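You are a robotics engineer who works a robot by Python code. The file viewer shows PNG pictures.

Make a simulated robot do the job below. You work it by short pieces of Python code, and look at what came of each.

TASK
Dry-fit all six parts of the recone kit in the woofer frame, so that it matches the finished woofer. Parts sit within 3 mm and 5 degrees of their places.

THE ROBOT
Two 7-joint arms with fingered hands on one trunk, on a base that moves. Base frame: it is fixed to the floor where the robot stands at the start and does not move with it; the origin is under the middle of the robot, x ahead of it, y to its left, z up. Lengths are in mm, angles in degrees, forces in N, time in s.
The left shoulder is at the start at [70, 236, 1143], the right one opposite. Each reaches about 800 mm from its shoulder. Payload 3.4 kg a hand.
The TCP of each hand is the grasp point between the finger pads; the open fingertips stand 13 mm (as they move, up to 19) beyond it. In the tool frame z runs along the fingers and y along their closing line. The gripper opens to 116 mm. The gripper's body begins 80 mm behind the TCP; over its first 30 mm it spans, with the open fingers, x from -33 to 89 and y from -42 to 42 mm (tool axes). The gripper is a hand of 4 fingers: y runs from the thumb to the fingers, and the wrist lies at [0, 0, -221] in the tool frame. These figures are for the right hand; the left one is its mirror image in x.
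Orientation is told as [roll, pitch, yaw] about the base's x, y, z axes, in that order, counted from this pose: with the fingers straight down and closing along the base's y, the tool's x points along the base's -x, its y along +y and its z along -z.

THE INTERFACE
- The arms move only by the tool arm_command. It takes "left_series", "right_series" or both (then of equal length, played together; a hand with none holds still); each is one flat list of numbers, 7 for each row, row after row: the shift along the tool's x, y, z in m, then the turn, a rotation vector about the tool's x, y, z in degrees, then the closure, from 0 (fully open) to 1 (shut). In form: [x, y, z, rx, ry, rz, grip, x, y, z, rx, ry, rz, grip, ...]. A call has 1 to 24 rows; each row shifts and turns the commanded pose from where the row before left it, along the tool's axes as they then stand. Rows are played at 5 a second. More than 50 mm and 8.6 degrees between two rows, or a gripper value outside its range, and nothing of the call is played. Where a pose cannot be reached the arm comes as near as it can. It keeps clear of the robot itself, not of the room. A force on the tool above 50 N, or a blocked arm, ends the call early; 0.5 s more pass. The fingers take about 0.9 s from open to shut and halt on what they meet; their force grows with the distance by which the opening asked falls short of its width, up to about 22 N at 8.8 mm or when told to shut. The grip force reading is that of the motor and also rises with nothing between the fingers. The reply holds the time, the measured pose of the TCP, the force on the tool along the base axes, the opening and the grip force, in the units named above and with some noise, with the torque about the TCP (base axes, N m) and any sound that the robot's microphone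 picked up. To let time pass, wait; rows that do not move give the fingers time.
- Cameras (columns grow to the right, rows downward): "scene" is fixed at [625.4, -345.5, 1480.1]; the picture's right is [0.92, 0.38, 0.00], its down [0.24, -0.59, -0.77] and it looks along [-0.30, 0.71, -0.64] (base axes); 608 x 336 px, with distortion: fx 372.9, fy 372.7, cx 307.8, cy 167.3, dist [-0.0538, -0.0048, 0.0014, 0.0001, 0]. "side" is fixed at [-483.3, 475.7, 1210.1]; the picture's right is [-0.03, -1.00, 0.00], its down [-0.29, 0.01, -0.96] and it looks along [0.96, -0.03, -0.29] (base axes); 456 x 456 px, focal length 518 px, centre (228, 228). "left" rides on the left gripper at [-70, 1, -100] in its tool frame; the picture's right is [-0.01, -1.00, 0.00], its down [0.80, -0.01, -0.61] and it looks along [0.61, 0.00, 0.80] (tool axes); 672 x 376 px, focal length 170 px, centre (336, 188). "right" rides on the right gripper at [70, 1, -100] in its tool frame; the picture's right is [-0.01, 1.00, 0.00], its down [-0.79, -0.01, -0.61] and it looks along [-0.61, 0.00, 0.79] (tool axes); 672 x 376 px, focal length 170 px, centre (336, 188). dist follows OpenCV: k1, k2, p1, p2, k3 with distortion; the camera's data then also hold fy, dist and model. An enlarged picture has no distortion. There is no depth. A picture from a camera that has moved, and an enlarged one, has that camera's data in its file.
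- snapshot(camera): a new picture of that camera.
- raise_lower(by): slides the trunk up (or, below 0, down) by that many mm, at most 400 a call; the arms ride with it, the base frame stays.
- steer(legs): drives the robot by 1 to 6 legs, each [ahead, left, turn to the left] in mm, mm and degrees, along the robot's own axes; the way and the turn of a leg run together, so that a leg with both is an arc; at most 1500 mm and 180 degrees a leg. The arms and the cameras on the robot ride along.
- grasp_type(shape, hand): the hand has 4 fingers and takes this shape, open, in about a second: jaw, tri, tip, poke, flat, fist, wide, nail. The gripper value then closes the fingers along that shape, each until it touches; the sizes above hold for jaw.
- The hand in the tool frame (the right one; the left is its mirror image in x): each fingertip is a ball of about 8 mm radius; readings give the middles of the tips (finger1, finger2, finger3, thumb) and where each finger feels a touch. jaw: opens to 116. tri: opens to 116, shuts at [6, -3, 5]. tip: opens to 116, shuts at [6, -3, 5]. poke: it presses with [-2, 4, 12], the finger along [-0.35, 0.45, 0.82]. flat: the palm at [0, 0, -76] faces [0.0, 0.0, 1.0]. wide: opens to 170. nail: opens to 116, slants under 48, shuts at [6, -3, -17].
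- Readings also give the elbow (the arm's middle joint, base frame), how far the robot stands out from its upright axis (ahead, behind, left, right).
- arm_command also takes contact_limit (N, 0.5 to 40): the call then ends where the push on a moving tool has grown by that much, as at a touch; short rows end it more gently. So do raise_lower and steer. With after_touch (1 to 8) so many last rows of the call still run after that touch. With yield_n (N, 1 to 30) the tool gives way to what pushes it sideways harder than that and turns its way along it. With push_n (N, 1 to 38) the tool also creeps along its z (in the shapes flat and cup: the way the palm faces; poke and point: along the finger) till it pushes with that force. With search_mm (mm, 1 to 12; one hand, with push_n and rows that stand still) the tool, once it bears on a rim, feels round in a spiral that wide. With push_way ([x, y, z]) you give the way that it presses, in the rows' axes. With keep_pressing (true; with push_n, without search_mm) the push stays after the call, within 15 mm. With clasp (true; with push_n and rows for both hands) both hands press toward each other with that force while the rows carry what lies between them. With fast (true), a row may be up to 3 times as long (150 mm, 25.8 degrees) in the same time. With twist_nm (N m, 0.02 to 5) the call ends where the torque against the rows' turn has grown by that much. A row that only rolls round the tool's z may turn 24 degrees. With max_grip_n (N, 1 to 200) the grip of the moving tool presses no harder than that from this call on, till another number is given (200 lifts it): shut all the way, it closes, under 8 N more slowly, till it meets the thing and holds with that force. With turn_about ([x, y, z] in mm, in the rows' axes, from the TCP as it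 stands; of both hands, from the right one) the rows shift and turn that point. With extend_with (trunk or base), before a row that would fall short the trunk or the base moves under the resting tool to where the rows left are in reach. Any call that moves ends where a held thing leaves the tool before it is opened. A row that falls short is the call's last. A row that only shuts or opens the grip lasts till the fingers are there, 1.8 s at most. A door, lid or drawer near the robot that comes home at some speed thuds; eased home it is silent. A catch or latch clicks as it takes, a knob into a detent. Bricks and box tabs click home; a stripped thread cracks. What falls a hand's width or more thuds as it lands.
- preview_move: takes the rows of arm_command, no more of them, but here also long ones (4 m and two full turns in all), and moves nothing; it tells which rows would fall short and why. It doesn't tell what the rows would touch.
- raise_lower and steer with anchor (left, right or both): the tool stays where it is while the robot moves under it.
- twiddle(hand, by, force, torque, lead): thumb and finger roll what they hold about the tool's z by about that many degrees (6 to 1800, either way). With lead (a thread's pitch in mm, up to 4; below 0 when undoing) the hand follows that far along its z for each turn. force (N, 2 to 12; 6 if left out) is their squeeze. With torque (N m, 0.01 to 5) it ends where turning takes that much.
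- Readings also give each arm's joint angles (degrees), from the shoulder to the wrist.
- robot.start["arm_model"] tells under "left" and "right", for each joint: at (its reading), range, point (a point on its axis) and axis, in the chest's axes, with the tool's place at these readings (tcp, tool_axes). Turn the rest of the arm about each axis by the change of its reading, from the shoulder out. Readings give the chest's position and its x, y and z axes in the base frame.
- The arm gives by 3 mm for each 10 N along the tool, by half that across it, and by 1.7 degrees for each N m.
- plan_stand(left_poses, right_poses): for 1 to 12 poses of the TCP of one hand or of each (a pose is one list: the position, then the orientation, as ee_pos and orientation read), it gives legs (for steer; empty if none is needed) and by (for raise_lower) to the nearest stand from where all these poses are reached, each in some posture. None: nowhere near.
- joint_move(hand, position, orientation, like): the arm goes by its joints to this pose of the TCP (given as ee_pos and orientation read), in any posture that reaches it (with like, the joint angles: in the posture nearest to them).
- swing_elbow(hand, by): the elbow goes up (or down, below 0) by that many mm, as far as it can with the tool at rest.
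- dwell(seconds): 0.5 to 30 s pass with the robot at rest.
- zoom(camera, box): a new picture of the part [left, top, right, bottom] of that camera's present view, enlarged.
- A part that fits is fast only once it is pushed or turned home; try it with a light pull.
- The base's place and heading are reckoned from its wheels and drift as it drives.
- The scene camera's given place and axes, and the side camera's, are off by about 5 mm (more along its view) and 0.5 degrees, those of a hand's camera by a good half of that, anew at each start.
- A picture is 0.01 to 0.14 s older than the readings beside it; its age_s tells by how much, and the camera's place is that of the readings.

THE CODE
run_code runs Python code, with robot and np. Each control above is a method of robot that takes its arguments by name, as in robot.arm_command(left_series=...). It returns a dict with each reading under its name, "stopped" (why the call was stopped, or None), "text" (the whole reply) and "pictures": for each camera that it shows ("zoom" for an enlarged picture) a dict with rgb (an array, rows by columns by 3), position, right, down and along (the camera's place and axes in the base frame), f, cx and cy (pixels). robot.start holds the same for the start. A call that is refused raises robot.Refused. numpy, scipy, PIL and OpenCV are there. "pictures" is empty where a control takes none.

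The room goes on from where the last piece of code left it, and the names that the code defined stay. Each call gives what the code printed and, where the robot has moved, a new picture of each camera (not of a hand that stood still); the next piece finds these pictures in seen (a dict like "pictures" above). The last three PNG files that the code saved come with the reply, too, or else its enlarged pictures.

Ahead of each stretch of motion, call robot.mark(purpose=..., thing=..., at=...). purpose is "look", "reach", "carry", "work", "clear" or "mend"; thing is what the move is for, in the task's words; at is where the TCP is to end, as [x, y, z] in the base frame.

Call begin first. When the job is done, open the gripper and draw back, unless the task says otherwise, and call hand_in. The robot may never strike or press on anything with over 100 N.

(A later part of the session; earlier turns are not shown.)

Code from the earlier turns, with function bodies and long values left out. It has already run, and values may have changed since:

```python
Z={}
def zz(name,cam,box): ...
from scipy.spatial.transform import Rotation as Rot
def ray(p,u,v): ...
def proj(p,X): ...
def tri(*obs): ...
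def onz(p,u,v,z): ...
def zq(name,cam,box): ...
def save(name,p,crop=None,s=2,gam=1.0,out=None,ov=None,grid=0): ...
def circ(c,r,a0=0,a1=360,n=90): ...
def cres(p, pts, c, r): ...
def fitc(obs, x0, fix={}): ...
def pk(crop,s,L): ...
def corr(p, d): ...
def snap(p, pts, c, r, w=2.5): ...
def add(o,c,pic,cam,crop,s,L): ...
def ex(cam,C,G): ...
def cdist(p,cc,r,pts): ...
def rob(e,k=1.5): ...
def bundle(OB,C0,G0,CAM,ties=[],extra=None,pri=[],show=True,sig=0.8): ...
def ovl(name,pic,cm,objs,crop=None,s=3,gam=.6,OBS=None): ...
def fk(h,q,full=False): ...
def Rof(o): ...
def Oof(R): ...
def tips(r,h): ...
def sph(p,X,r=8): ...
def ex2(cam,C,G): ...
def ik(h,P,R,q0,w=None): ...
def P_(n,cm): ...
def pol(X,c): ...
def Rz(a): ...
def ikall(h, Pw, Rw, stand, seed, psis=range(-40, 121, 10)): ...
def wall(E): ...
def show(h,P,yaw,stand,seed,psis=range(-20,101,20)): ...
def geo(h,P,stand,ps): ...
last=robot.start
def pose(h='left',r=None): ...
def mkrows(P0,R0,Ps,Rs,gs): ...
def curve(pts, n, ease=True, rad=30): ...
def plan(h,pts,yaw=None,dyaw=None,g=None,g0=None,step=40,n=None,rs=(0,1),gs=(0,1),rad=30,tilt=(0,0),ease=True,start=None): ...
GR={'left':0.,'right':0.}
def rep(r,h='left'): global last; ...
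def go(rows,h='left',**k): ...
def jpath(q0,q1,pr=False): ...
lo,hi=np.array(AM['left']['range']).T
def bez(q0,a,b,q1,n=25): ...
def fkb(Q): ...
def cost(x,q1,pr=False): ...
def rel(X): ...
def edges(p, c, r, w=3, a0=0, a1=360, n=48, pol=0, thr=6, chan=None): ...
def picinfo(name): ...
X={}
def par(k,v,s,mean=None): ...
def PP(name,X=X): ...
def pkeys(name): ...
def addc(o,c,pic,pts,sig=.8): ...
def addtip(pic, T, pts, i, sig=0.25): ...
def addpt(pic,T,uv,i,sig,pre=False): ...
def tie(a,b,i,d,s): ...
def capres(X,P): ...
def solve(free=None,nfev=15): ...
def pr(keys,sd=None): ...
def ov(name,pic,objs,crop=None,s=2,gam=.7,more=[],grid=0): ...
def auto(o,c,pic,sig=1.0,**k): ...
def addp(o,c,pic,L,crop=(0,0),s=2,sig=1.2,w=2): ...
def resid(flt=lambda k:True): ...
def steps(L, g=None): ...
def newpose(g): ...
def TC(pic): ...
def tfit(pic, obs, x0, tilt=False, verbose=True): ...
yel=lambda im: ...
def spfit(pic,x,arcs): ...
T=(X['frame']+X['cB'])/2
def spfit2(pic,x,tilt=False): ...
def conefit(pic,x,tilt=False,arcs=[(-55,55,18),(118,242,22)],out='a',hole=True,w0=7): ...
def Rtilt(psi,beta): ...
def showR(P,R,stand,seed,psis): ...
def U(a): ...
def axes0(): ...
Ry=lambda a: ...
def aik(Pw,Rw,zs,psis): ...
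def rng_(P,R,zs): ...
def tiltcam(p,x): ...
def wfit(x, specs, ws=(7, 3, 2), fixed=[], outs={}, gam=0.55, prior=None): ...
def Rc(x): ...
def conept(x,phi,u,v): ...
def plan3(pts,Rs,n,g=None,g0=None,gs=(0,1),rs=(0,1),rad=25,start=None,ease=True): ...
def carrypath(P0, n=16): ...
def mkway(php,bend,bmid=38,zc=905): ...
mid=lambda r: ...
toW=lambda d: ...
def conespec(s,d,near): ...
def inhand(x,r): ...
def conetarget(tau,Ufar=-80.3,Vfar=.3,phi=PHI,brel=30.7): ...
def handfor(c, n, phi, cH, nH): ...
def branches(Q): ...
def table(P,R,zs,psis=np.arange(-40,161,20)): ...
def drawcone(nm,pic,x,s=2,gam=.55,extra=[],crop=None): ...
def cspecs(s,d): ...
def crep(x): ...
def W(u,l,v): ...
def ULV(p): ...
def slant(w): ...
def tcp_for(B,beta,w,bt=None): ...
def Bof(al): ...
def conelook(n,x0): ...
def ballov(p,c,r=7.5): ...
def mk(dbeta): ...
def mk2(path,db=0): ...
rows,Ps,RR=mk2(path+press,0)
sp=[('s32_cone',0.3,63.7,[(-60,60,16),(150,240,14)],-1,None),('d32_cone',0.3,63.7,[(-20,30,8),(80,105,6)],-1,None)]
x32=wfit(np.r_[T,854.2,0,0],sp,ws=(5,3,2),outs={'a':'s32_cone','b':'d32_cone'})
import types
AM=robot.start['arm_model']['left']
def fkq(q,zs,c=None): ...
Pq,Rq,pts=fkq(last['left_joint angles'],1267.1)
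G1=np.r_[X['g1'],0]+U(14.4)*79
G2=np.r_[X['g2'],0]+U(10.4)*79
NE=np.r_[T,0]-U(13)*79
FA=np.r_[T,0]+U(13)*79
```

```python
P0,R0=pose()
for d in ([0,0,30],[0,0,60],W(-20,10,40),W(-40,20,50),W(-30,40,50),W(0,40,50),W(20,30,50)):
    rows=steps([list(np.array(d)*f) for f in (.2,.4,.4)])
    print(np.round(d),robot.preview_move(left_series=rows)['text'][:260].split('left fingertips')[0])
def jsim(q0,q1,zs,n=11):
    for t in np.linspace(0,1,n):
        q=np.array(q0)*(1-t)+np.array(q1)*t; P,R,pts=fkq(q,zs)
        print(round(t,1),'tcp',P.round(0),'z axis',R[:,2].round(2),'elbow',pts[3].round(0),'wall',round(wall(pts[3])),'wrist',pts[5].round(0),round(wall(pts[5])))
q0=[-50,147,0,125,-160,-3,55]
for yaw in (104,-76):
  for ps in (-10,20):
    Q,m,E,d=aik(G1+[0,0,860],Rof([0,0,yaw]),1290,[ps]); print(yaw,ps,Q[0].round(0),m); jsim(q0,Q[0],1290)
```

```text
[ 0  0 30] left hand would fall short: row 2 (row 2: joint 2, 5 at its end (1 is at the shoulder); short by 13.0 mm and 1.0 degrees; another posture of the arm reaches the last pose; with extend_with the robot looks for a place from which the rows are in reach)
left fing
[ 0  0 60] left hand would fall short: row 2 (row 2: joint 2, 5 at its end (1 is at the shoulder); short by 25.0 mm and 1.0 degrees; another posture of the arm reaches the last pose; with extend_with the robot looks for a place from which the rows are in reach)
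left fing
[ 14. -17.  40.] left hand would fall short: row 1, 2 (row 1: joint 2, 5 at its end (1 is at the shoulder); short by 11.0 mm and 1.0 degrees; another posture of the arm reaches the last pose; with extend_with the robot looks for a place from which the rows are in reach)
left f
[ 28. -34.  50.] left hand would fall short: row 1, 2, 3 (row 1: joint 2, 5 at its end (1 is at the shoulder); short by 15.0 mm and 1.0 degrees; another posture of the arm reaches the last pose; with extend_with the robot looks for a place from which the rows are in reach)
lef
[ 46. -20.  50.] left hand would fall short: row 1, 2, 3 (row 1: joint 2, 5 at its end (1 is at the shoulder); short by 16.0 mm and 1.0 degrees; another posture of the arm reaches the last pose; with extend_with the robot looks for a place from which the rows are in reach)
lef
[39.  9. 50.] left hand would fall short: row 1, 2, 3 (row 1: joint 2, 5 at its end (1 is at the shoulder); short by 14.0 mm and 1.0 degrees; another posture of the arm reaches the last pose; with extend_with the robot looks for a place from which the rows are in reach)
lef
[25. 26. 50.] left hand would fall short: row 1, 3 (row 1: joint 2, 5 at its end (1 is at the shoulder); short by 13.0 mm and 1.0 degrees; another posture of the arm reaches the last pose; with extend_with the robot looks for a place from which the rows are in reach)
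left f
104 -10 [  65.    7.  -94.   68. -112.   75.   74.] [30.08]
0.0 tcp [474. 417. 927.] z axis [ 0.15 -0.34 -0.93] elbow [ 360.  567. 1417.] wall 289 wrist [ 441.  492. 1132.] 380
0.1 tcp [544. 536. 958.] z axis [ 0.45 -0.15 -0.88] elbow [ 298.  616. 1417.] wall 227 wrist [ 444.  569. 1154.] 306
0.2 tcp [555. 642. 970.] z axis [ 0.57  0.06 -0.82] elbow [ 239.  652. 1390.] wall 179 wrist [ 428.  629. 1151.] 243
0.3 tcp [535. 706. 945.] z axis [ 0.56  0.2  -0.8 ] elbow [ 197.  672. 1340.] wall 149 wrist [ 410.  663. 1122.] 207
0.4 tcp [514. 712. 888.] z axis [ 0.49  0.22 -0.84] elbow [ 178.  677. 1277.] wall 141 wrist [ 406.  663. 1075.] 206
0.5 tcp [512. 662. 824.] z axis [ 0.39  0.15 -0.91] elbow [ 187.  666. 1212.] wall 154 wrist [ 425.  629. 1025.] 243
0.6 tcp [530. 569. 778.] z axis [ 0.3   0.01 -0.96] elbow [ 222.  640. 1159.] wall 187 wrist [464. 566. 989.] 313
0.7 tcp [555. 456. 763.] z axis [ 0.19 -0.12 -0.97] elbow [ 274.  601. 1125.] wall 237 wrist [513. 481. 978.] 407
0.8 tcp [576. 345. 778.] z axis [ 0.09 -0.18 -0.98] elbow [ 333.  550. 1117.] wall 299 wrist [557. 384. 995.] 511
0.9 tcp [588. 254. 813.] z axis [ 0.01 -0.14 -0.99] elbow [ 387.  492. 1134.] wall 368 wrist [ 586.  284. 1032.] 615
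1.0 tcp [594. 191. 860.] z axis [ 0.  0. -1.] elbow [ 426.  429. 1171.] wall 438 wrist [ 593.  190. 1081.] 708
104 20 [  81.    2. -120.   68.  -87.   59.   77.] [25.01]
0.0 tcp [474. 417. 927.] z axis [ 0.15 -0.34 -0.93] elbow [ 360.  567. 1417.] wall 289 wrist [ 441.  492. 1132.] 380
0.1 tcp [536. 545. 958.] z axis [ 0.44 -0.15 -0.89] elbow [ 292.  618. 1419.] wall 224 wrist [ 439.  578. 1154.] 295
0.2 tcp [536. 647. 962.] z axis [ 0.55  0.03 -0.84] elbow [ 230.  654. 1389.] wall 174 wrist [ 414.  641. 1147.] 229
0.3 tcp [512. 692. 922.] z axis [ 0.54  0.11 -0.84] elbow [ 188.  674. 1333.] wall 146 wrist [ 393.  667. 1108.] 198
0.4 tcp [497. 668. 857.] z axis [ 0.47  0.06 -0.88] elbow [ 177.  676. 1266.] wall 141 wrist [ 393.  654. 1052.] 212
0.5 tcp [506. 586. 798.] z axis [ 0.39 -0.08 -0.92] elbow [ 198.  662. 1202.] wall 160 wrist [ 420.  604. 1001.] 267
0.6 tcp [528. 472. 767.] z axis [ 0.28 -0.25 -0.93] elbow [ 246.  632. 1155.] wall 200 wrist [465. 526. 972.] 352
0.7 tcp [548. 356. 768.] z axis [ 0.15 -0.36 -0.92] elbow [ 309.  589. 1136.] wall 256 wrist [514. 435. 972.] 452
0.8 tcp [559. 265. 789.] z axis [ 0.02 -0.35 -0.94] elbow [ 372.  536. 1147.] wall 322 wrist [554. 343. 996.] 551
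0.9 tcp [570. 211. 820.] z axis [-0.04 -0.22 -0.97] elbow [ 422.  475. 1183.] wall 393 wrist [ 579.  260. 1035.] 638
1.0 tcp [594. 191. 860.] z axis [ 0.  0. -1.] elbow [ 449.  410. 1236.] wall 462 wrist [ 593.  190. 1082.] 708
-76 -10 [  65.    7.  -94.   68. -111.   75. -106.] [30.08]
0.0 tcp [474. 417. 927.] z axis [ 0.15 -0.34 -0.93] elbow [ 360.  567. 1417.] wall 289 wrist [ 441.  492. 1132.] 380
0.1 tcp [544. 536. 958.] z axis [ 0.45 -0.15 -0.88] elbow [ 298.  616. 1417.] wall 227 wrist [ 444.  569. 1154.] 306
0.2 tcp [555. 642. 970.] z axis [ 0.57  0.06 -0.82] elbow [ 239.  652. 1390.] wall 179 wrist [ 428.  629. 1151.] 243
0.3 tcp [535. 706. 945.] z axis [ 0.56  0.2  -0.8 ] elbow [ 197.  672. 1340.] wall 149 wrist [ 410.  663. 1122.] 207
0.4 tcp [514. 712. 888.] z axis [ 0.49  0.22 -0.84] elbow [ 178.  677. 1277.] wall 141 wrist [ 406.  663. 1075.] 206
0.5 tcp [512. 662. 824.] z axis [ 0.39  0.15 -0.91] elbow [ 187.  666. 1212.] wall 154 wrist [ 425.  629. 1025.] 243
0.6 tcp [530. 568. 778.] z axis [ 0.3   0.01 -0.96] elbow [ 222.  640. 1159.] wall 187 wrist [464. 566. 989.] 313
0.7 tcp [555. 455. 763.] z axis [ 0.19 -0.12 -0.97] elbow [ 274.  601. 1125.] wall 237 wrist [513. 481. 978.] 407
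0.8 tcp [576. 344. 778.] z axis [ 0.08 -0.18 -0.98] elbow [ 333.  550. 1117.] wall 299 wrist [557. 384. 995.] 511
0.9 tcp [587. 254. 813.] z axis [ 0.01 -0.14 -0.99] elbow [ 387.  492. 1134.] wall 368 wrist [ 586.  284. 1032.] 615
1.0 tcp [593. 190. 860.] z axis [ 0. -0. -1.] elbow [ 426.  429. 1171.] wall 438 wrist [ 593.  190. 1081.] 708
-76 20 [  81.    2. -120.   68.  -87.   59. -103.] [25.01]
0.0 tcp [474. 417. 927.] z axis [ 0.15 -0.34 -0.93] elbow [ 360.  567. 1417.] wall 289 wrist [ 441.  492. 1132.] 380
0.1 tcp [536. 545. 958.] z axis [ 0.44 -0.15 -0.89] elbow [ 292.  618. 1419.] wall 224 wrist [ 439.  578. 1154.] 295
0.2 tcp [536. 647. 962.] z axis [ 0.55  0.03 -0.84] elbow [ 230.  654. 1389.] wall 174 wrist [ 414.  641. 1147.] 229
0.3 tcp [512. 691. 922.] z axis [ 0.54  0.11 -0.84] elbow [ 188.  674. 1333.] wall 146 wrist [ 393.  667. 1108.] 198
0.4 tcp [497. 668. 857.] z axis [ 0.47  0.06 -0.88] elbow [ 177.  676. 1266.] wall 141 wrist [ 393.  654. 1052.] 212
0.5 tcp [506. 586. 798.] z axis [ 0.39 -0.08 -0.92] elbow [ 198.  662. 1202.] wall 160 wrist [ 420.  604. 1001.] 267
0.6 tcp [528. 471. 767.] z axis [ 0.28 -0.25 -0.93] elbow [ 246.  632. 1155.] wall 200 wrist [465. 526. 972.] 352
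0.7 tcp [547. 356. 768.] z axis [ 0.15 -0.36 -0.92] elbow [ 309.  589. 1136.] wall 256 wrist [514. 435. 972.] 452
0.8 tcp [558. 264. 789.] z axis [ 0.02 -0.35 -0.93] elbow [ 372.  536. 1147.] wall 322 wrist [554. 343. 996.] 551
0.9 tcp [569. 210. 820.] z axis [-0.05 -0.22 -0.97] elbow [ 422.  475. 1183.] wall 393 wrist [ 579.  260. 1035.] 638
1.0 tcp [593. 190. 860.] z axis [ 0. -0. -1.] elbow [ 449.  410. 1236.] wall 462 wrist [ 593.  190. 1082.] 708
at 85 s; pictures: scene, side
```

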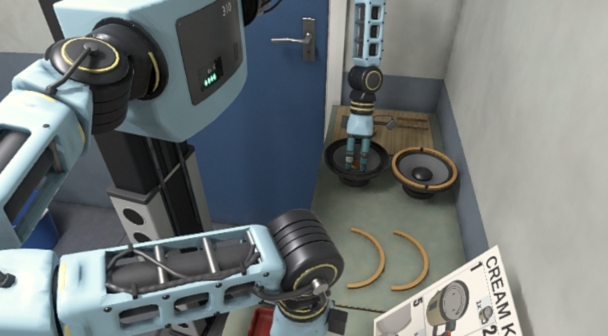

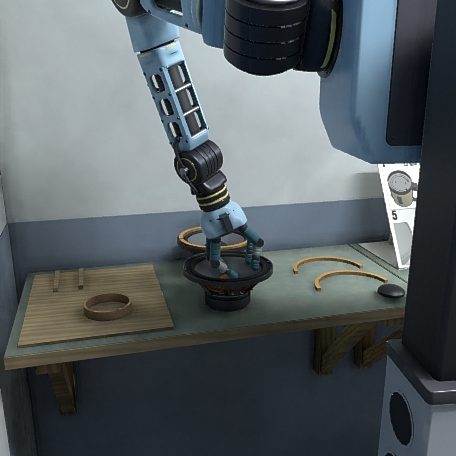

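```python
def tab2(P,R,zs,psis=np.arange(-20,121,10)):
    Q,m,E,d=aik(P,R,zs,psis); Bq=branches(Q); print(np.round(P),Oof(R).round(0) if hasattr(Oof(R),'round') else Oof(R),'d',round(d))
    for i,ps in enumerate(psis):
        sh=[b[i,:3].round(0).astype(int).tolist() for b in(Bq[0],Bq[2]) if np.minimum(b[i,:3]-lo[:3],hi[:3]-b[i,:3]).min()>-5]
        print('  ',ps,'E',E[i].round(0).astype(int).tolist(),'sh',sh,'wr',Bq[0][i,4:].round(0).astype(int).tolist(),Bq[1][i,4:].round(0).astype(int).tolist())
tab2(P0,R0,1267)
tab2(np.array([450,440,915.]),Rof([0,0,13]),1290)
tab2(np.array([440,520,915.]),Rof([-20,0,13]),1290)
tab2(np.array([450,440,915.]),Rof([0,-20,13]),1290)
```

```text
[458. 414. 855.] [-21.   0.  13.] d 345
   -20 E [176, 632, 1116] sh [[-4, 59, -24]] wr [-115, 69, -49] [65, -69, 131]
   -10 E [195, 650, 1147] sh [[6, 67, -38]] wr [-110, 61, -45] [70, -61, 135]
   0 E [217, 661, 1179] sh [[26, 73, -61]] wr [-106, 53, -42] [74, -53, 138]
   10 E [241, 665, 1212] sh [[58, 75, -96]] wr [-102, 46, -40] [78, -46, 140]
   20 E [266, 663, 1243] sh [[86, 71, -128]] wr [-98, 37, -37] [82, -37, 143]
   30 E [292, 653, 1273] sh [[103, 65, -147]] wr [-93, 29, -36] [87, -29, 144]
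   40 E [318, 638, 1299] sh [[-69, 123, 21]] wr [-88, 21, -36] [92, -21, 144]
   50 E [344, 616, 1322] sh [[-65, 132, 13]] wr [-79, 13, -39] [101, -13, 141]
   60 E [368, 589, 1341] sh [[-62, 141, 7]] wr [-52, 5, -61] [128, -5, 119]
   70 E [389, 558, 1354] sh [[-62, 150, 2]] wr [51, 5, -158] [-129, -5, 22]
   80 E [407, 523, 1363] sh [] wr [78, 13, -180] [-102, -13, 0]
   90 E [422, 485, 1366] sh [] wr [87, 21, 177] [-93, -21, -3]
   100 E [433, 446, 1363] sh [] wr [93, 29, 177] [-87, -29, -3]
   110 E [440, 407, 1354] sh [] wr [98, 37, 178] [-82, -37, -2]
   120 E [442, 369, 1341] sh [] wr [102, 45, -180] [-78, -45, 0]
[450. 440. 915.] [ 0.  0. 13.] d 314
   -20 E [219, 638, 1155] sh [[15, 61, -40]] wr [-125, 89, -32] [55, -89, 148]
   -10 E [238, 652, 1190] sh [[31, 68, -58]] wr [-120, 82, -27] [60, -82, 153]
   0 E [258, 659, 1227] sh [[56, 71, -85]] wr [-116, 75, -23] [64, -75, 157]
   10 E [279, 658, 1264] sh [[83, 69, -114]] wr [-112, 67, -20] [68, -67, 160]
   20 E [300, 650, 1299] sh [[102, 64, -136]] wr [-108, 59, -17] [72, -59, 163]
   30 E [321, 634, 1333] sh [[113, 56, -149], [-67, 124, 31]] wr [-104, 51, -14] [76, -51, 166]
   40 E [341, 613, 1363] sh [[-60, 132, 22]] wr [-100, 43, -11] [80, -43, 169]
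   50 E [360, 585, 1389] sh [[-56, 141, 15]] wr [-97, 34, -9] [83, -34, 171]
   60 E [376, 552, 1410] sh [[-53, 150, 10]] wr [-93, 26, -8] [87, -26, 172]
   70 E [390, 516, 1426] sh [] wr [-87, 17, -8] [93, -17, 172]
   80 E [401, 476, 1435] sh [] wr [-76, 9, -14] [104, -9, 166]
   90 E [409, 434, 1438] sh [] wr [4, 2, -89] [-176, -2, 91]
   100 E [413, 392, 1435] sh [] wr [77, 9, -156] [-103, -9, 24]
   110 E [413, 351, 1426] sh [] wr [87, 18, -162] [-93, -18, 18]
   120 E [410, 312, 1410] sh [] wr [92, 26, -162] [-88, -26, 18]
[440. 520. 915.] [-20.   0.  13.] d 352
   -20 E [122, 632, 1149] sh [[-26, 57, 11]] wr [-106, 80, -67] [74, -80, 113]
   -10 E [130, 651, 1183] sh [[-30, 66, 10]] wr [-100, 72, -66] [80, -72, 114]
   0 E [143, 666, 1218] sh [[-34, 75, 10]] wr [-95, 64, -64] [85, -64, 116]
   10 E [160, 675, 1253] sh [[-44, 83, 15]] wr [-89, 56, -64] [91, -56, 116]
   20 E [180, 678, 1287] sh [[0, 93, -34]] wr [-83, 48, -65] [97, -48, 115]
   30 E [204, 675, 1319] sh [[-28, 101, -11]] wr [-75, 40, -67] [105, -40, 113]
   40 E [231, 667, 1348] sh [[-34, 110, -10]] wr [-66, 32, -72] [114, -32, 108]
   50 E [259, 653, 1373] sh [[-38, 119, -11]] wr [-52, 25, -80] [128, -25, 100]
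   60 E [288, 634, 1393] sh [[-41, 127, -13]] wr [-32, 20, -96] [148, -20, 84]
   70 E [316, 610, 1408] sh [[-44, 136, -15]] wr [-2, 17, -121] [178, -17, 59]
   80 E [344, 583, 1417] sh [[-47, 145, -18]] wr [28, 19, -146] [-152, -19, 34]
   90 E [370, 552, 1420] sh [] wr [50, 24, -164] [-130, -24, 16]
   100 E [393, 520, 1417] sh [] wr [64, 31, -173] [-116, -31, 7]
   110 E [413, 486, 1408] sh [] wr [74, 39, -178] [-106, -39, 2]
   120 E [429, 453, 1393] sh [[117, 3, 149]] wr [82, 47, 179] [-98, -47, -1]
[450. 440. 915.] [  0. -20.  13.] d 259
   -20 E [171, 645, 1161] sh [[-6, 65, -32], [174, 115, 148]] wr [-153, 78, -23] [27, -78, 157]
   -10 E [198, 660, 1194] sh [[12, 73, -51]] wr [-150, 74, -15] [30, -74, 165]
   0 E [226, 667, 1228] sh [[47, 76, -87]] wr [-148, 69, -7] [32, -69, 173]
   10 E [255, 666, 1262] sh [[83, 74, -125]] wr [-147, 64, 1] [33, -64, -179]
   20 E [284, 657, 1296] sh [[103, 67, -146]] wr [-146, 59, 9] [34, -59, -171]
   30 E [312, 641, 1327] sh [[-67, 122, 22]] wr [-146, 54, 18] [34, -54, -162]
   40 E [339, 617, 1355] sh [[-61, 131, 16]] wr [-148, 49, 28] [32, -49, -152]
   50 E [362, 588, 1379] sh [[-58, 141, 11]] wr [-150, 45, 38] [30, -45, -142]
   60 E [382, 553, 1399] sh [[-56, 150, 7]] wr [-154, 41, 50] [26, -41, -130]
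   70 E [399, 514, 1413] sh [] wr [-160, 37, 63] [20, -37, -117]
   80 E [411, 471, 1422] sh [] wr [-167, 34, 77] [13, -34, -103]
   90 E [418, 427, 1425] sh [] wr [-176, 33, 93] [4, -33, -87]
   100 E [420, 382, 1422] sh [] wr [175, 33, 110] [-5, -33, -70]
   110 E [417, 339, 1413] sh [] wr [166, 35, 125] [-14, -35, -55]
   120 E [409, 297, 1399] sh [] wr [159, 37, 140] [-21, -37, -40]
at 85 s; pictures: none, as the robot has not moved
```

```python
import time
def longrows(way,g):
    P,R=pose(); Ps=[np.array(w[0],float) for w in way]; Rs=[Rof(w[1]) for w in way]
    return mkrows(P,R,Ps,Rs,[g]*len(way))
def pv(way):
    t=robot.preview_move(left_series=longrows(way,GR['left']))['text'].split('left fingertips')[0].strip()
    return t[:230]
g1h=G1+[0,0,850]
t0=time.time()
cands={
 'A':[([447,470,892],[-20,0,13]),([440,560,915],[-12,-15,13]),([470,600,925],[0,-22,0]),([540,400,920],[0,-10,-40]),(g1h,[0,0,-76])],
 'B':[([447,470,892],[-20,0,13]),([440,600,915],[-5,-10,13]),([440,640,925],[15,-15,13]),([540,400,920],[5,-10,50]),(g1h,[0,0,104])],
 'C':[([470,430,890],[-15,-12,13]),([520,440,915],[0,-25,13]),([560,330,910],[0,-15,-30]),(g1h,[0,0,-76])],
 'D':[([447,470,892],[-20,0,13]),([460,540,915],[-5,-20,13]),([480,580,930],[20,-25,13]),([540,400,920],[10,-10,50]),(g1h,[0,0,104])],
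}
for k,w in cands.items(): print(k,pv(w),round(time.time()-t0,1))
```

```text
A left hand would fall short: row 5 (row 5: joint 1, 2 at its end (1 is at the shoulder); short by 194.0 mm and 32.0 degrees; another posture of the arm reaches the last pose; with extend_with the robot looks for a place from which  0.1
B left hand would fall short: row 3, 4, 5 (row 3: joint 2, 5 at its end (1 is at the shoulder); short by 37.0 mm and 19.0 degrees; another posture of the arm reaches the last pose; with extend_with the robot looks for a place from w 0.3
C left hand would fall short: row 1, 3, 4 (row 1: joint 2, 5 at its end (1 is at the shoulder); short by 41.0 mm and 14.0 degrees; another posture of the arm reaches the last pose; with extend_with the robot looks for a place from w 0.5
D left hand would fall short: row 4, 5 (row 4: joint 1, 2 at its end (1 is at the shoulder); short by 49.0 mm and 10.0 degrees; another posture of the arm reaches the last pose; with extend_with the robot looks for a place from whic 0.6
at 85 s; pictures: scene, side
```

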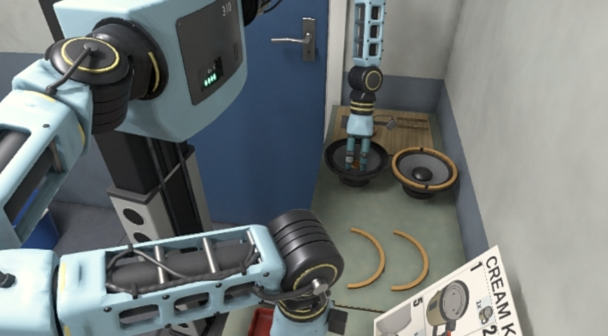

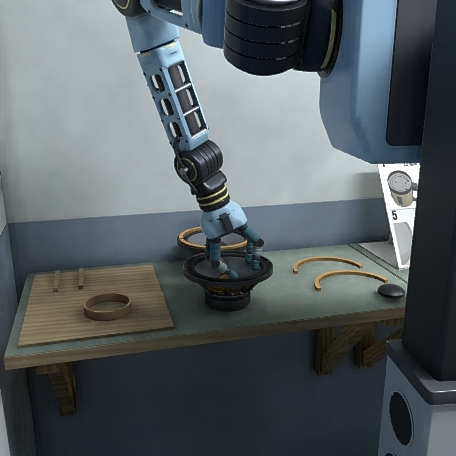

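```python
rs=np.random.RandomState(1); good=[]; t0=time.time(); N=0
while time.time()-t0<25:
    v2=([rs.uniform(330,470),rs.uniform(530,690),rs.uniform(895,950)],[rs.uniform(-25,15),rs.uniform(-25,10),rs.uniform(-30,70)])
    ye=rs.choice([-76,104])
    v3=([rs.uniform(430,560),rs.uniform(380,560),rs.uniform(900,950)],[rs.uniform(-5,20),rs.uniform(-20,5),v2[1][2]+(ye-v2[1][2])*rs.uniform(0,.6)])
    w=[([447,470,892],[-20,0,13]),v2,v3,(g1h,[0,0,ye])]
    t=pv(w); N+=1
    if t.startswith('every'):
        L=np.linalg.norm(np.diff([np.array(a[0],float) for a in w],axis=0),axis=1).sum(); good.append((L,w))
good.sort(key=lambda a:a[0]); print(N,len(good))
for L,w in good[:12]: print(round(L),[(np.round(a[0]).tolist(),np.round(a[1]).tolist()) for a in w[1:]])
```

```text
124 6
502 [([418.0, 555.0, 896.0], [-14.0, -24.0, 37.0]), ([457.0, 437.0, 903.0], [4.0, 4.0, 38.0]), ([592.0, 189.0, 850.0], [0, 0, 104])]
662 [([399.0, 616.0, 937.0], [-23.0, -20.0, 49.0]), ([506.0, 543.0, 907.0], [-2.0, 0.0, 62.0]), ([592.0, 189.0, 850.0], [0, 0, 104])]
673 [([361.0, 601.0, 921.0], [-12.0, -25.0, 21.0]), ([541.0, 455.0, 931.0], [1.0, -17.0, 46.0]), ([592.0, 189.0, 850.0], [0, 0, 104])]
774 [([335.0, 665.0, 920.0], [14.0, -23.0, -14.0]), ([458.0, 416.0, 907.0], [4.0, -19.0, -18.0]), ([592.0, 189.0, 850.0], [0, 0, -76])]
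821 [([340.0, 687.0, 908.0], [1.0, -22.0, -9.0]), ([474.0, 544.0, 929.0], [7.0, -19.0, 14.0]), ([592.0, 189.0, 850.0], [0, 0, 104])]
828 [([340.0, 685.0, 926.0], [-17.0, -16.0, 44.0]), ([552.0, 447.0, 903.0], [14.0, -13.0, 30.0]), ([592.0, 189.0, 850.0], [0, 0, -76])]
at 85 s; pictures: scene, side
```

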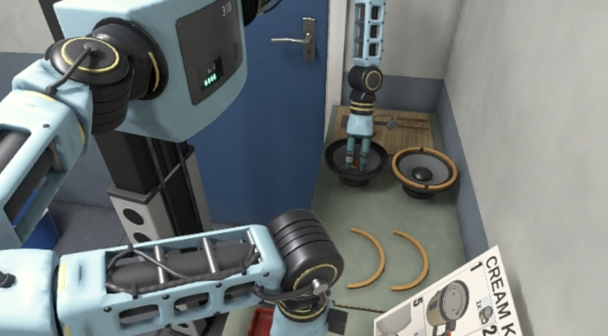

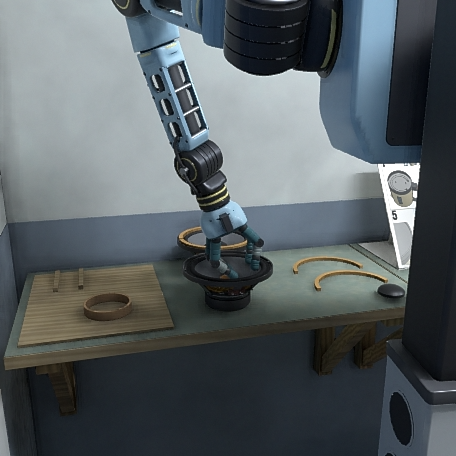

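```python
P0,R0=pose()
robot.mark(purpose='clear',thing='cone',at=[float(v) for v in P0+[0,0,30]])
r33=rep(robot.raise_lower(by=30))
print(ULV(tips(last,'left')))
zq('s33_cone','scene',[320,134,396,202]); zq('d33_cone','side',[165,215,285,330]); zq('l33_frame','left',[90,0,430,290]); newpose('l33')
sp=[('s33_cone',0.3,63.7,[(-120,60,26),(150,240,14)],-1,None),('d33_cone',0.3,63.7,[(-20,30,8),(80,105,6),(-90,-60,6)],-1,None)]
x33=wfit(np.r_[T,854.2,0,0],sp,ws=(5,3,2),outs={'a':'s33_cone','b':'d33_cone'}); crep(x33)
save('c',Z['l33_frame'],None,2,.55)
```

```text
t 86.0 stopped None | pos [459.6, 413.3, 882.4] [-21.0, 0.5, 13.1] F [-0.6, 0.6, -0.4] T [0.03, 0.01, 0.0] w 27.9 gf 0.0
   tips [[-18.7, 21.7, 5.5], [19.0, 22.3, 5.3], [18.6, -22.0, 5.0], [-17.6, -21.4, 4.1]] q [-62.5, 146.6, 4.3, 118.5, -162.1, -3.0, 53.2] elbow [382.7, 568.7, 1378.7] wall 292 chest [132.1, 162.6, 1297.6]
[[ -9.31  19.    15.13]
 [ -8.75 -18.7   15.43]
 [-50.   -18.09  31.58]
 [-49.05  18.11  31.89]]
pose [452.99, 439.56, 853.67, -0.76, -0.13] [('s33_cone', 63.7, 40, 0.4), ('d33_cone', 63.7, 16, 0.8)]
U,L,V centre [-0.6, -0.1, -0.5] far [-80.5, -0.1, 0.6] near [79.4, -0.1, -1.6] neck [-1.0, -0.1, -31.0] tilt -0.8 side tilt -0.0
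at 86 s; pictures: scene, right, left, side, a.png, b.png, c.png
```

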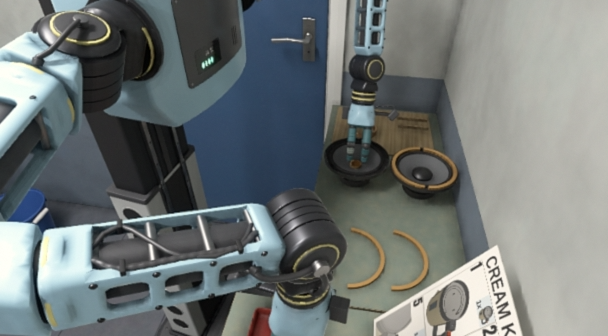

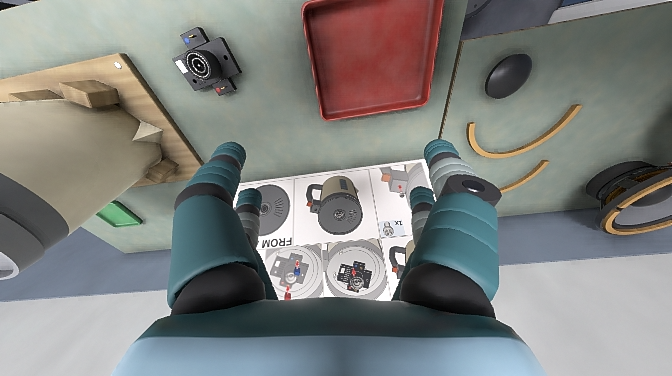

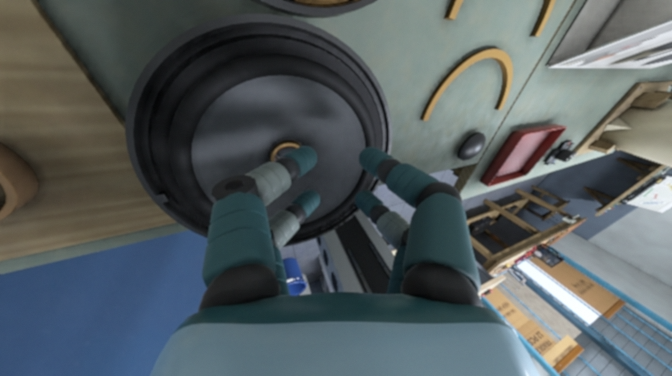

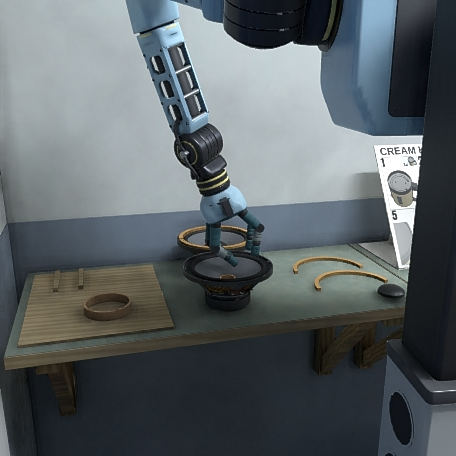

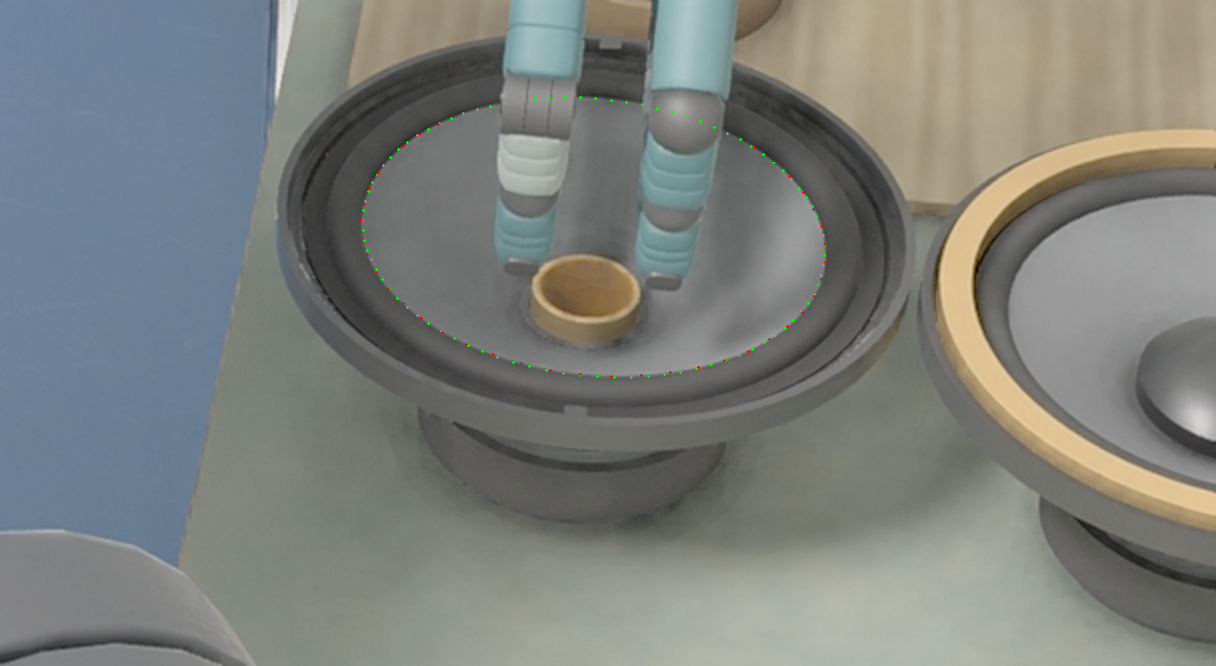

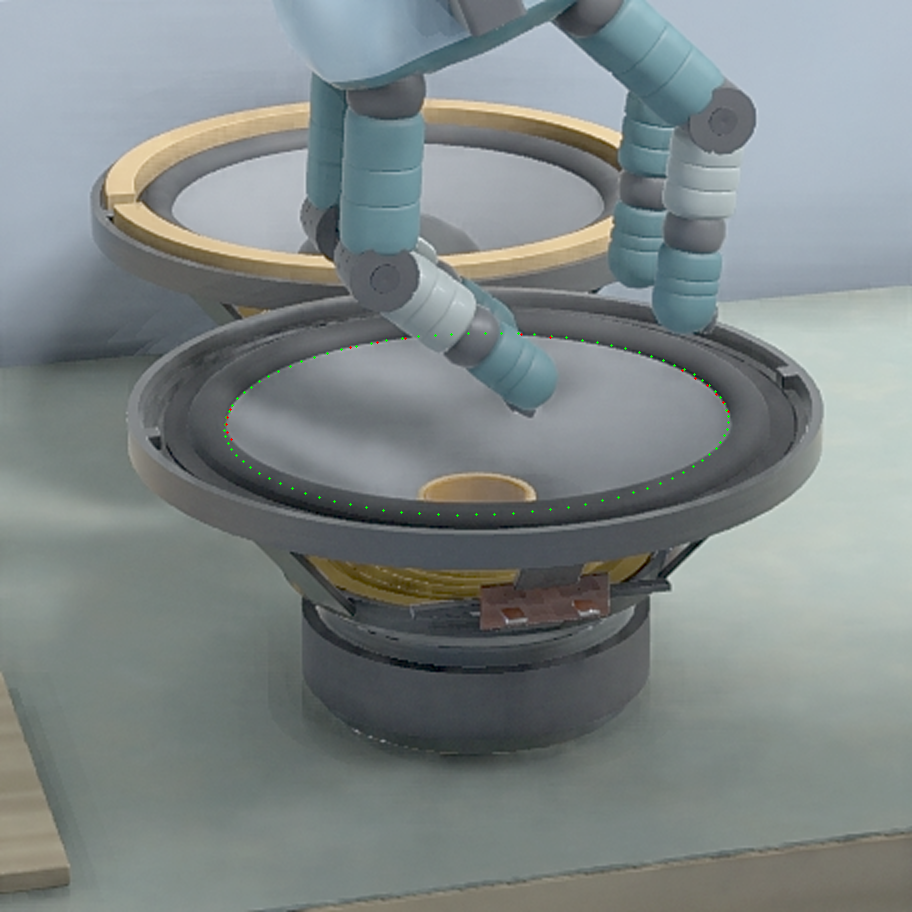

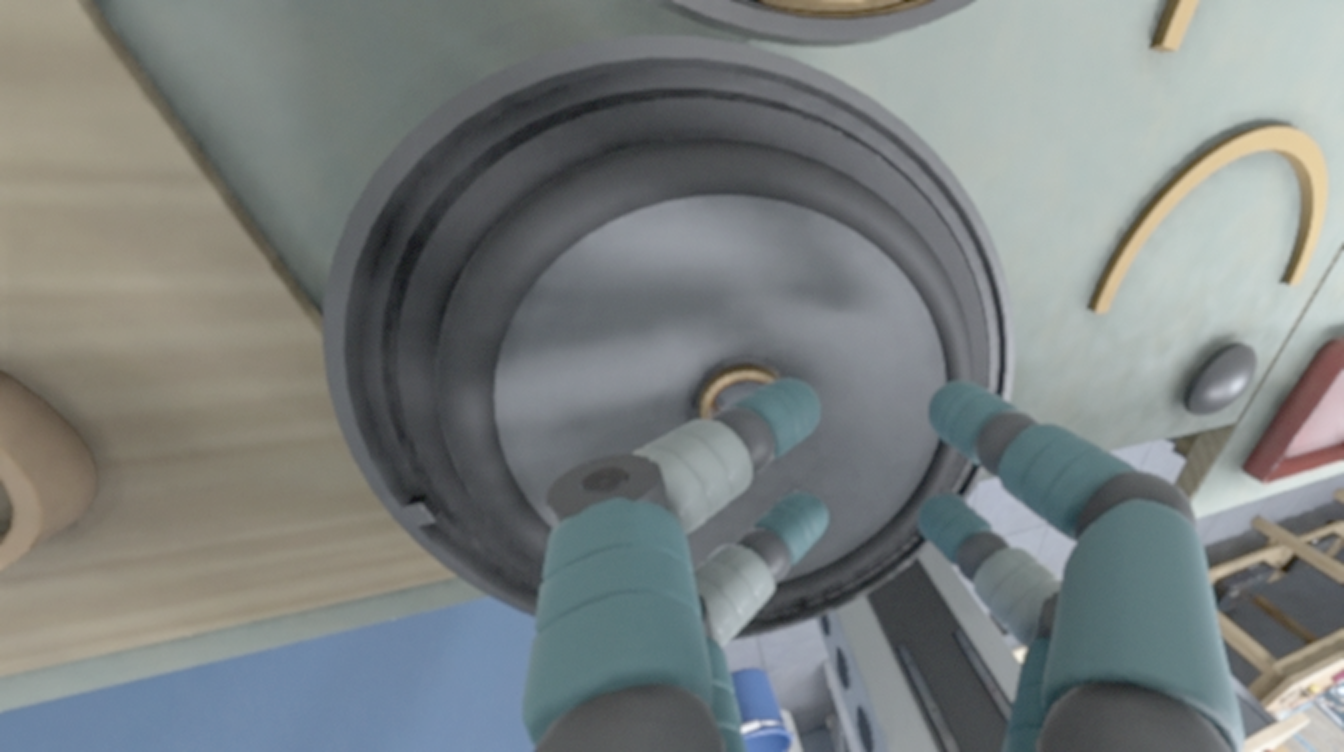

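```python
zq('d33_lugF','side',[252,252,278,278]); zq('d33_lugN','side',[178,258,204,284])
save('a',Z['d33_lugF'],None,2,.45); save('b',Z['d33_lugN'],None,2,.45)
def sample(way,start=None,smax=44,amax=8.0,g=None):
    # smooth path through via poses, rows bounded in step and turn
    P,R=start or pose(); Ps=np.array([P]+[np.array(w[0],float) for w in way]); Os=np.array([Oof(R)]+[np.array(w[1],float) for w in way])
    Os[0,2]+=360*np.round((Os[1,2]-Os[0,2])/360)
    K=np.c_[Ps,Os]
    for _ in range(4): K=np.vstack([K[:1],np.stack([.75*K[:-1]+.25*K[1:],.25*K[:-1]+.75*K[1:]],1).reshape(-1,6),K[-1:]])
    Rr=Rot.from_matrix([Rof(o) for o in K[:,3:]])
    ds=np.maximum(np.linalg.norm(np.diff(K[:,:3],axis=0),axis=1)/smax,np.degrees((Rr[:-1].inv()*Rr[1:]).magnitude())/amax)
    L=np.r_[0,np.cumsum(ds+1e-9)]; n=int(np.ceil(L[-1]))+1; w=np.ones(n); w[0]=w[-1]=.5; t=np.cumsum(w)/w.sum()*L[-1]
    Kk=np.stack([np.interp(t,L,K[:,k]) for k in range(6)],1)
    RR=[Rof(o) for o in Kk[:,3:]]; g0=GR['left']; gs=np.full(n,g0) if g is None else g0+(g-g0)*t/t[-1]
    return mkrows(P,R,Kk[:,:3],RR,gs),Kk
g1h=G1+[0,0,850]
rs=np.random.RandomState(2); good=[]; t0=time.time(); N=0
while time.time()-t0<40:
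    v1=([rs.uniform(440,455),rs.uniform(455,490),rs.uniform(905,925)],[rs.uniform(-22,-15),rs.uniform(-8,2),rs.uniform(10,25)])
    v2=([rs.uniform(380,450),rs.uniform(540,640),rs.uniform(915,945)],[rs.uniform(-22,0),rs.uniform(-32,-12),rs.uniform(20,60)])
    v3=([rs.uniform(460,530),rs.uniform(360,460),rs.uniform(915,935)],[rs.uniform(-5,10),rs.uniform(-10,5),rs.uniform(45,85)])
    w=[v1,v2,v3,(g1h,[0,0,104])]; rows,Kk=sample(w)
    if len(Kk)>24: continue
    t=robot.preview_move(left_series=rows)['text']; N+=1
    if t.startswith('every'): good.append((np.linalg.norm(np.diff(Kk[:,:3],axis=0),axis=1).sum(),len(Kk),w))
good.sort(key=lambda a:a[0]); print(N,len(good))
for L,n,w in good[:14]: print(round(L),n,[(np.round(a[0]).tolist(),np.round(a[1]).tolist()) for a in w[:3]])
```

```text
284 111
472 17 [([442.0, 478.0, 907.0], [-22.0, -3.0, 15.0]), ([427.0, 544.0, 922.0], [-16.0, -25.0, 20.0]), ([499.0, 361.0, 921.0], [9.0, -8.0, 71.0])]
482 17 [([445.0, 485.0, 916.0], [-15.0, -8.0, 17.0]), ([425.0, 540.0, 930.0], [-21.0, -20.0, 53.0]), ([495.0, 445.0, 927.0], [0.0, 3.0, 64.0])]
487 18 [([450.0, 464.0, 915.0], [-22.0, -7.0, 19.0]), ([445.0, 554.0, 927.0], [-17.0, -24.0, 44.0]), ([503.0, 457.0, 923.0], [4.0, -6.0, 83.0])]
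492 16 [([449.0, 466.0, 913.0], [-20.0, -3.0, 16.0]), ([403.0, 551.0, 927.0], [-19.0, -25.0, 24.0]), ([487.0, 414.0, 916.0], [-1.0, -4.0, 56.0])]
492 16 [([446.0, 455.0, 915.0], [-17.0, 0.0, 21.0]), ([429.0, 560.0, 926.0], [-12.0, -29.0, 37.0]), ([467.0, 369.0, 932.0], [-2.0, -3.0, 70.0])]
497 19 [([446.0, 468.0, 913.0], [-22.0, 1.0, 21.0]), ([386.0, 545.0, 926.0], [-14.0, -30.0, 30.0]), ([478.0, 412.0, 920.0], [0.0, -3.0, 83.0])]
501 17 [([442.0, 459.0, 923.0], [-16.0, -6.0, 13.0]), ([411.0, 565.0, 921.0], [-15.0, -30.0, 25.0]), ([506.0, 379.0, 929.0], [-3.0, -2.0, 49.0])]
502 18 [([449.0, 479.0, 912.0], [-17.0, -7.0, 19.0]), ([401.0, 546.0, 925.0], [-13.0, -30.0, 23.0]), ([508.0, 444.0, 934.0], [2.0, -8.0, 76.0])]
502 17 [([444.0, 483.0, 907.0], [-16.0, -2.0, 20.0]), ([384.0, 545.0, 920.0], [-16.0, -31.0, 46.0]), ([483.0, 384.0, 916.0], [5.0, -5.0, 59.0])]
503 17 [([452.0, 487.0, 909.0], [-22.0, -2.0, 19.0]), ([394.0, 547.0, 919.0], [-15.0, -26.0, 23.0]), ([485.0, 439.0, 919.0], [-4.0, -4.0, 55.0])]
504 17 [([451.0, 478.0, 921.0], [-22.0, -6.0, 21.0]), ([386.0, 543.0, 926.0], [-9.0, -31.0, 23.0]), ([463.0, 400.0, 928.0], [-2.0, 3.0, 62.0])]
505 19 [([450.0, 488.0, 920.0], [-21.0, -3.0, 11.0]), ([442.0, 564.0, 928.0], [-20.0, -29.0, 40.0]), ([473.0, 448.0, 920.0], [5.0, -4.0, 61.0])]
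507 18 [([442.0, 470.0, 913.0], [-17.0, -2.0, 23.0]), ([394.0, 548.0, 931.0], [-14.0, -26.0, 45.0]), ([480.0, 445.0, 934.0], [-2.0, 0.0, 78.0])]
508 17 [([449.0, 470.0, 924.0], [-18.0, -4.0, 23.0]), ([407.0, 558.0, 938.0], [-12.0, -27.0, 48.0]), ([529.0, 385.0, 931.0], [6.0, -8.0, 79.0])]
at 86 s; pictures: scene, side, a.png, b.png
```

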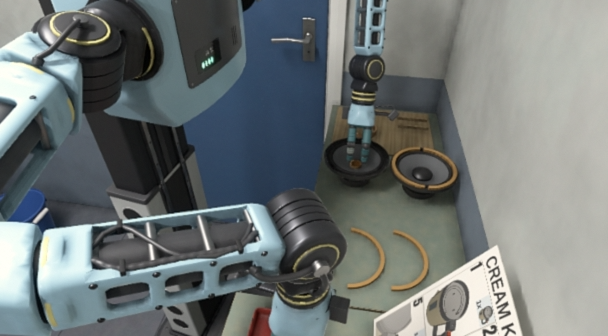

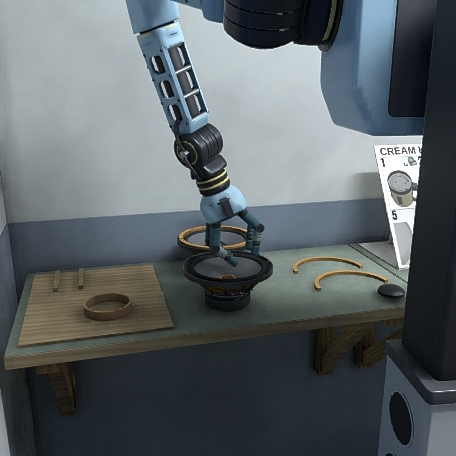

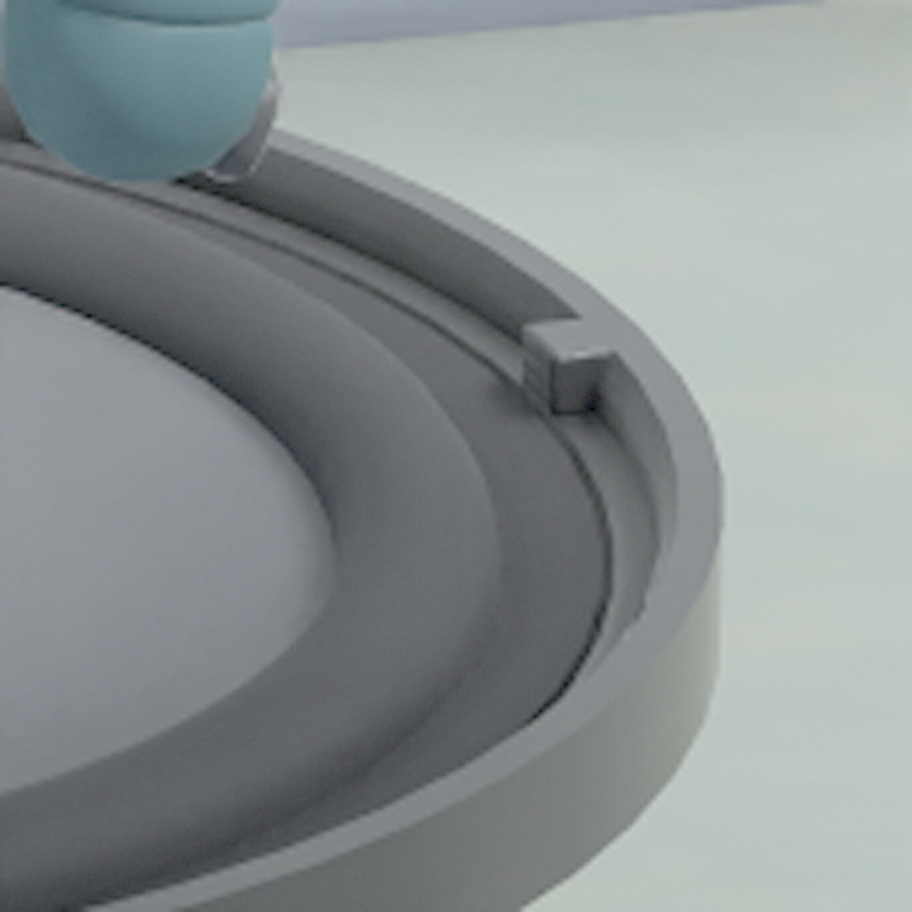

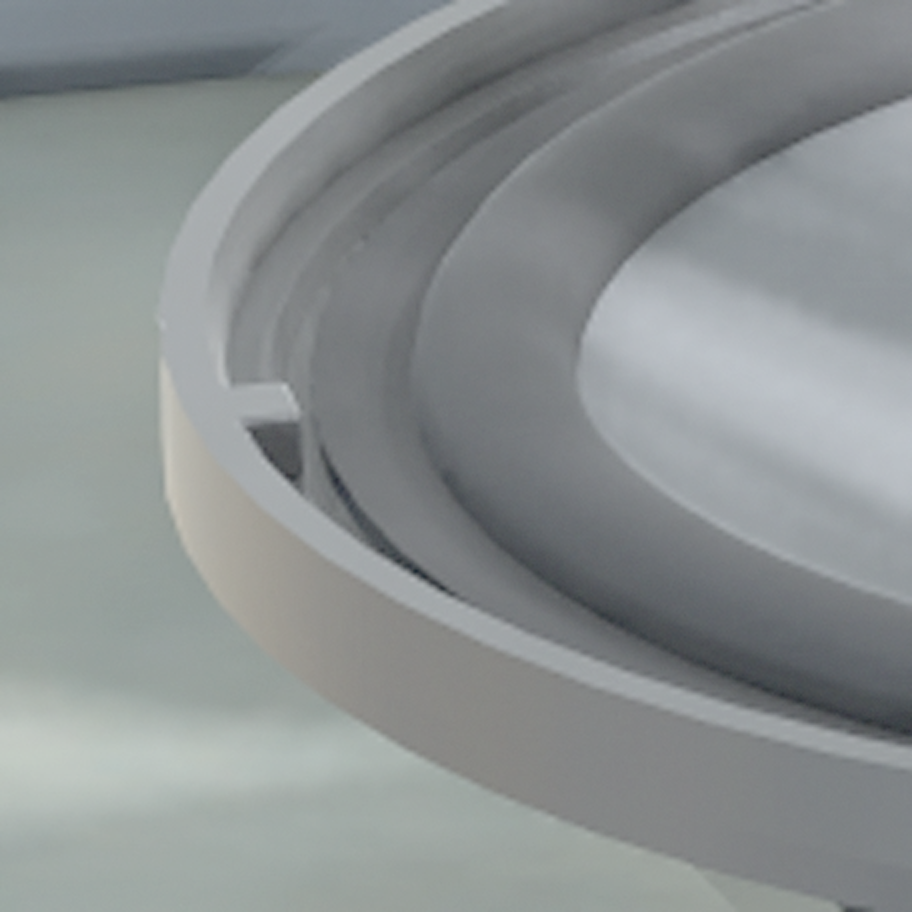

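```python
zq('s33_g','scene',[325,220,450,300]); zq('d33_g','side',[285,220,395,330]); zq('l33_g','left',[405,0,565,130])
save('a',Z['s33_g'],None,2,.8); save('b',Z['d33_g'],None,2,.8); save('c',Z['l33_g'],None,2,.8)
```

```text
at 86 s; pictures: a.png, b.png, c.png
```

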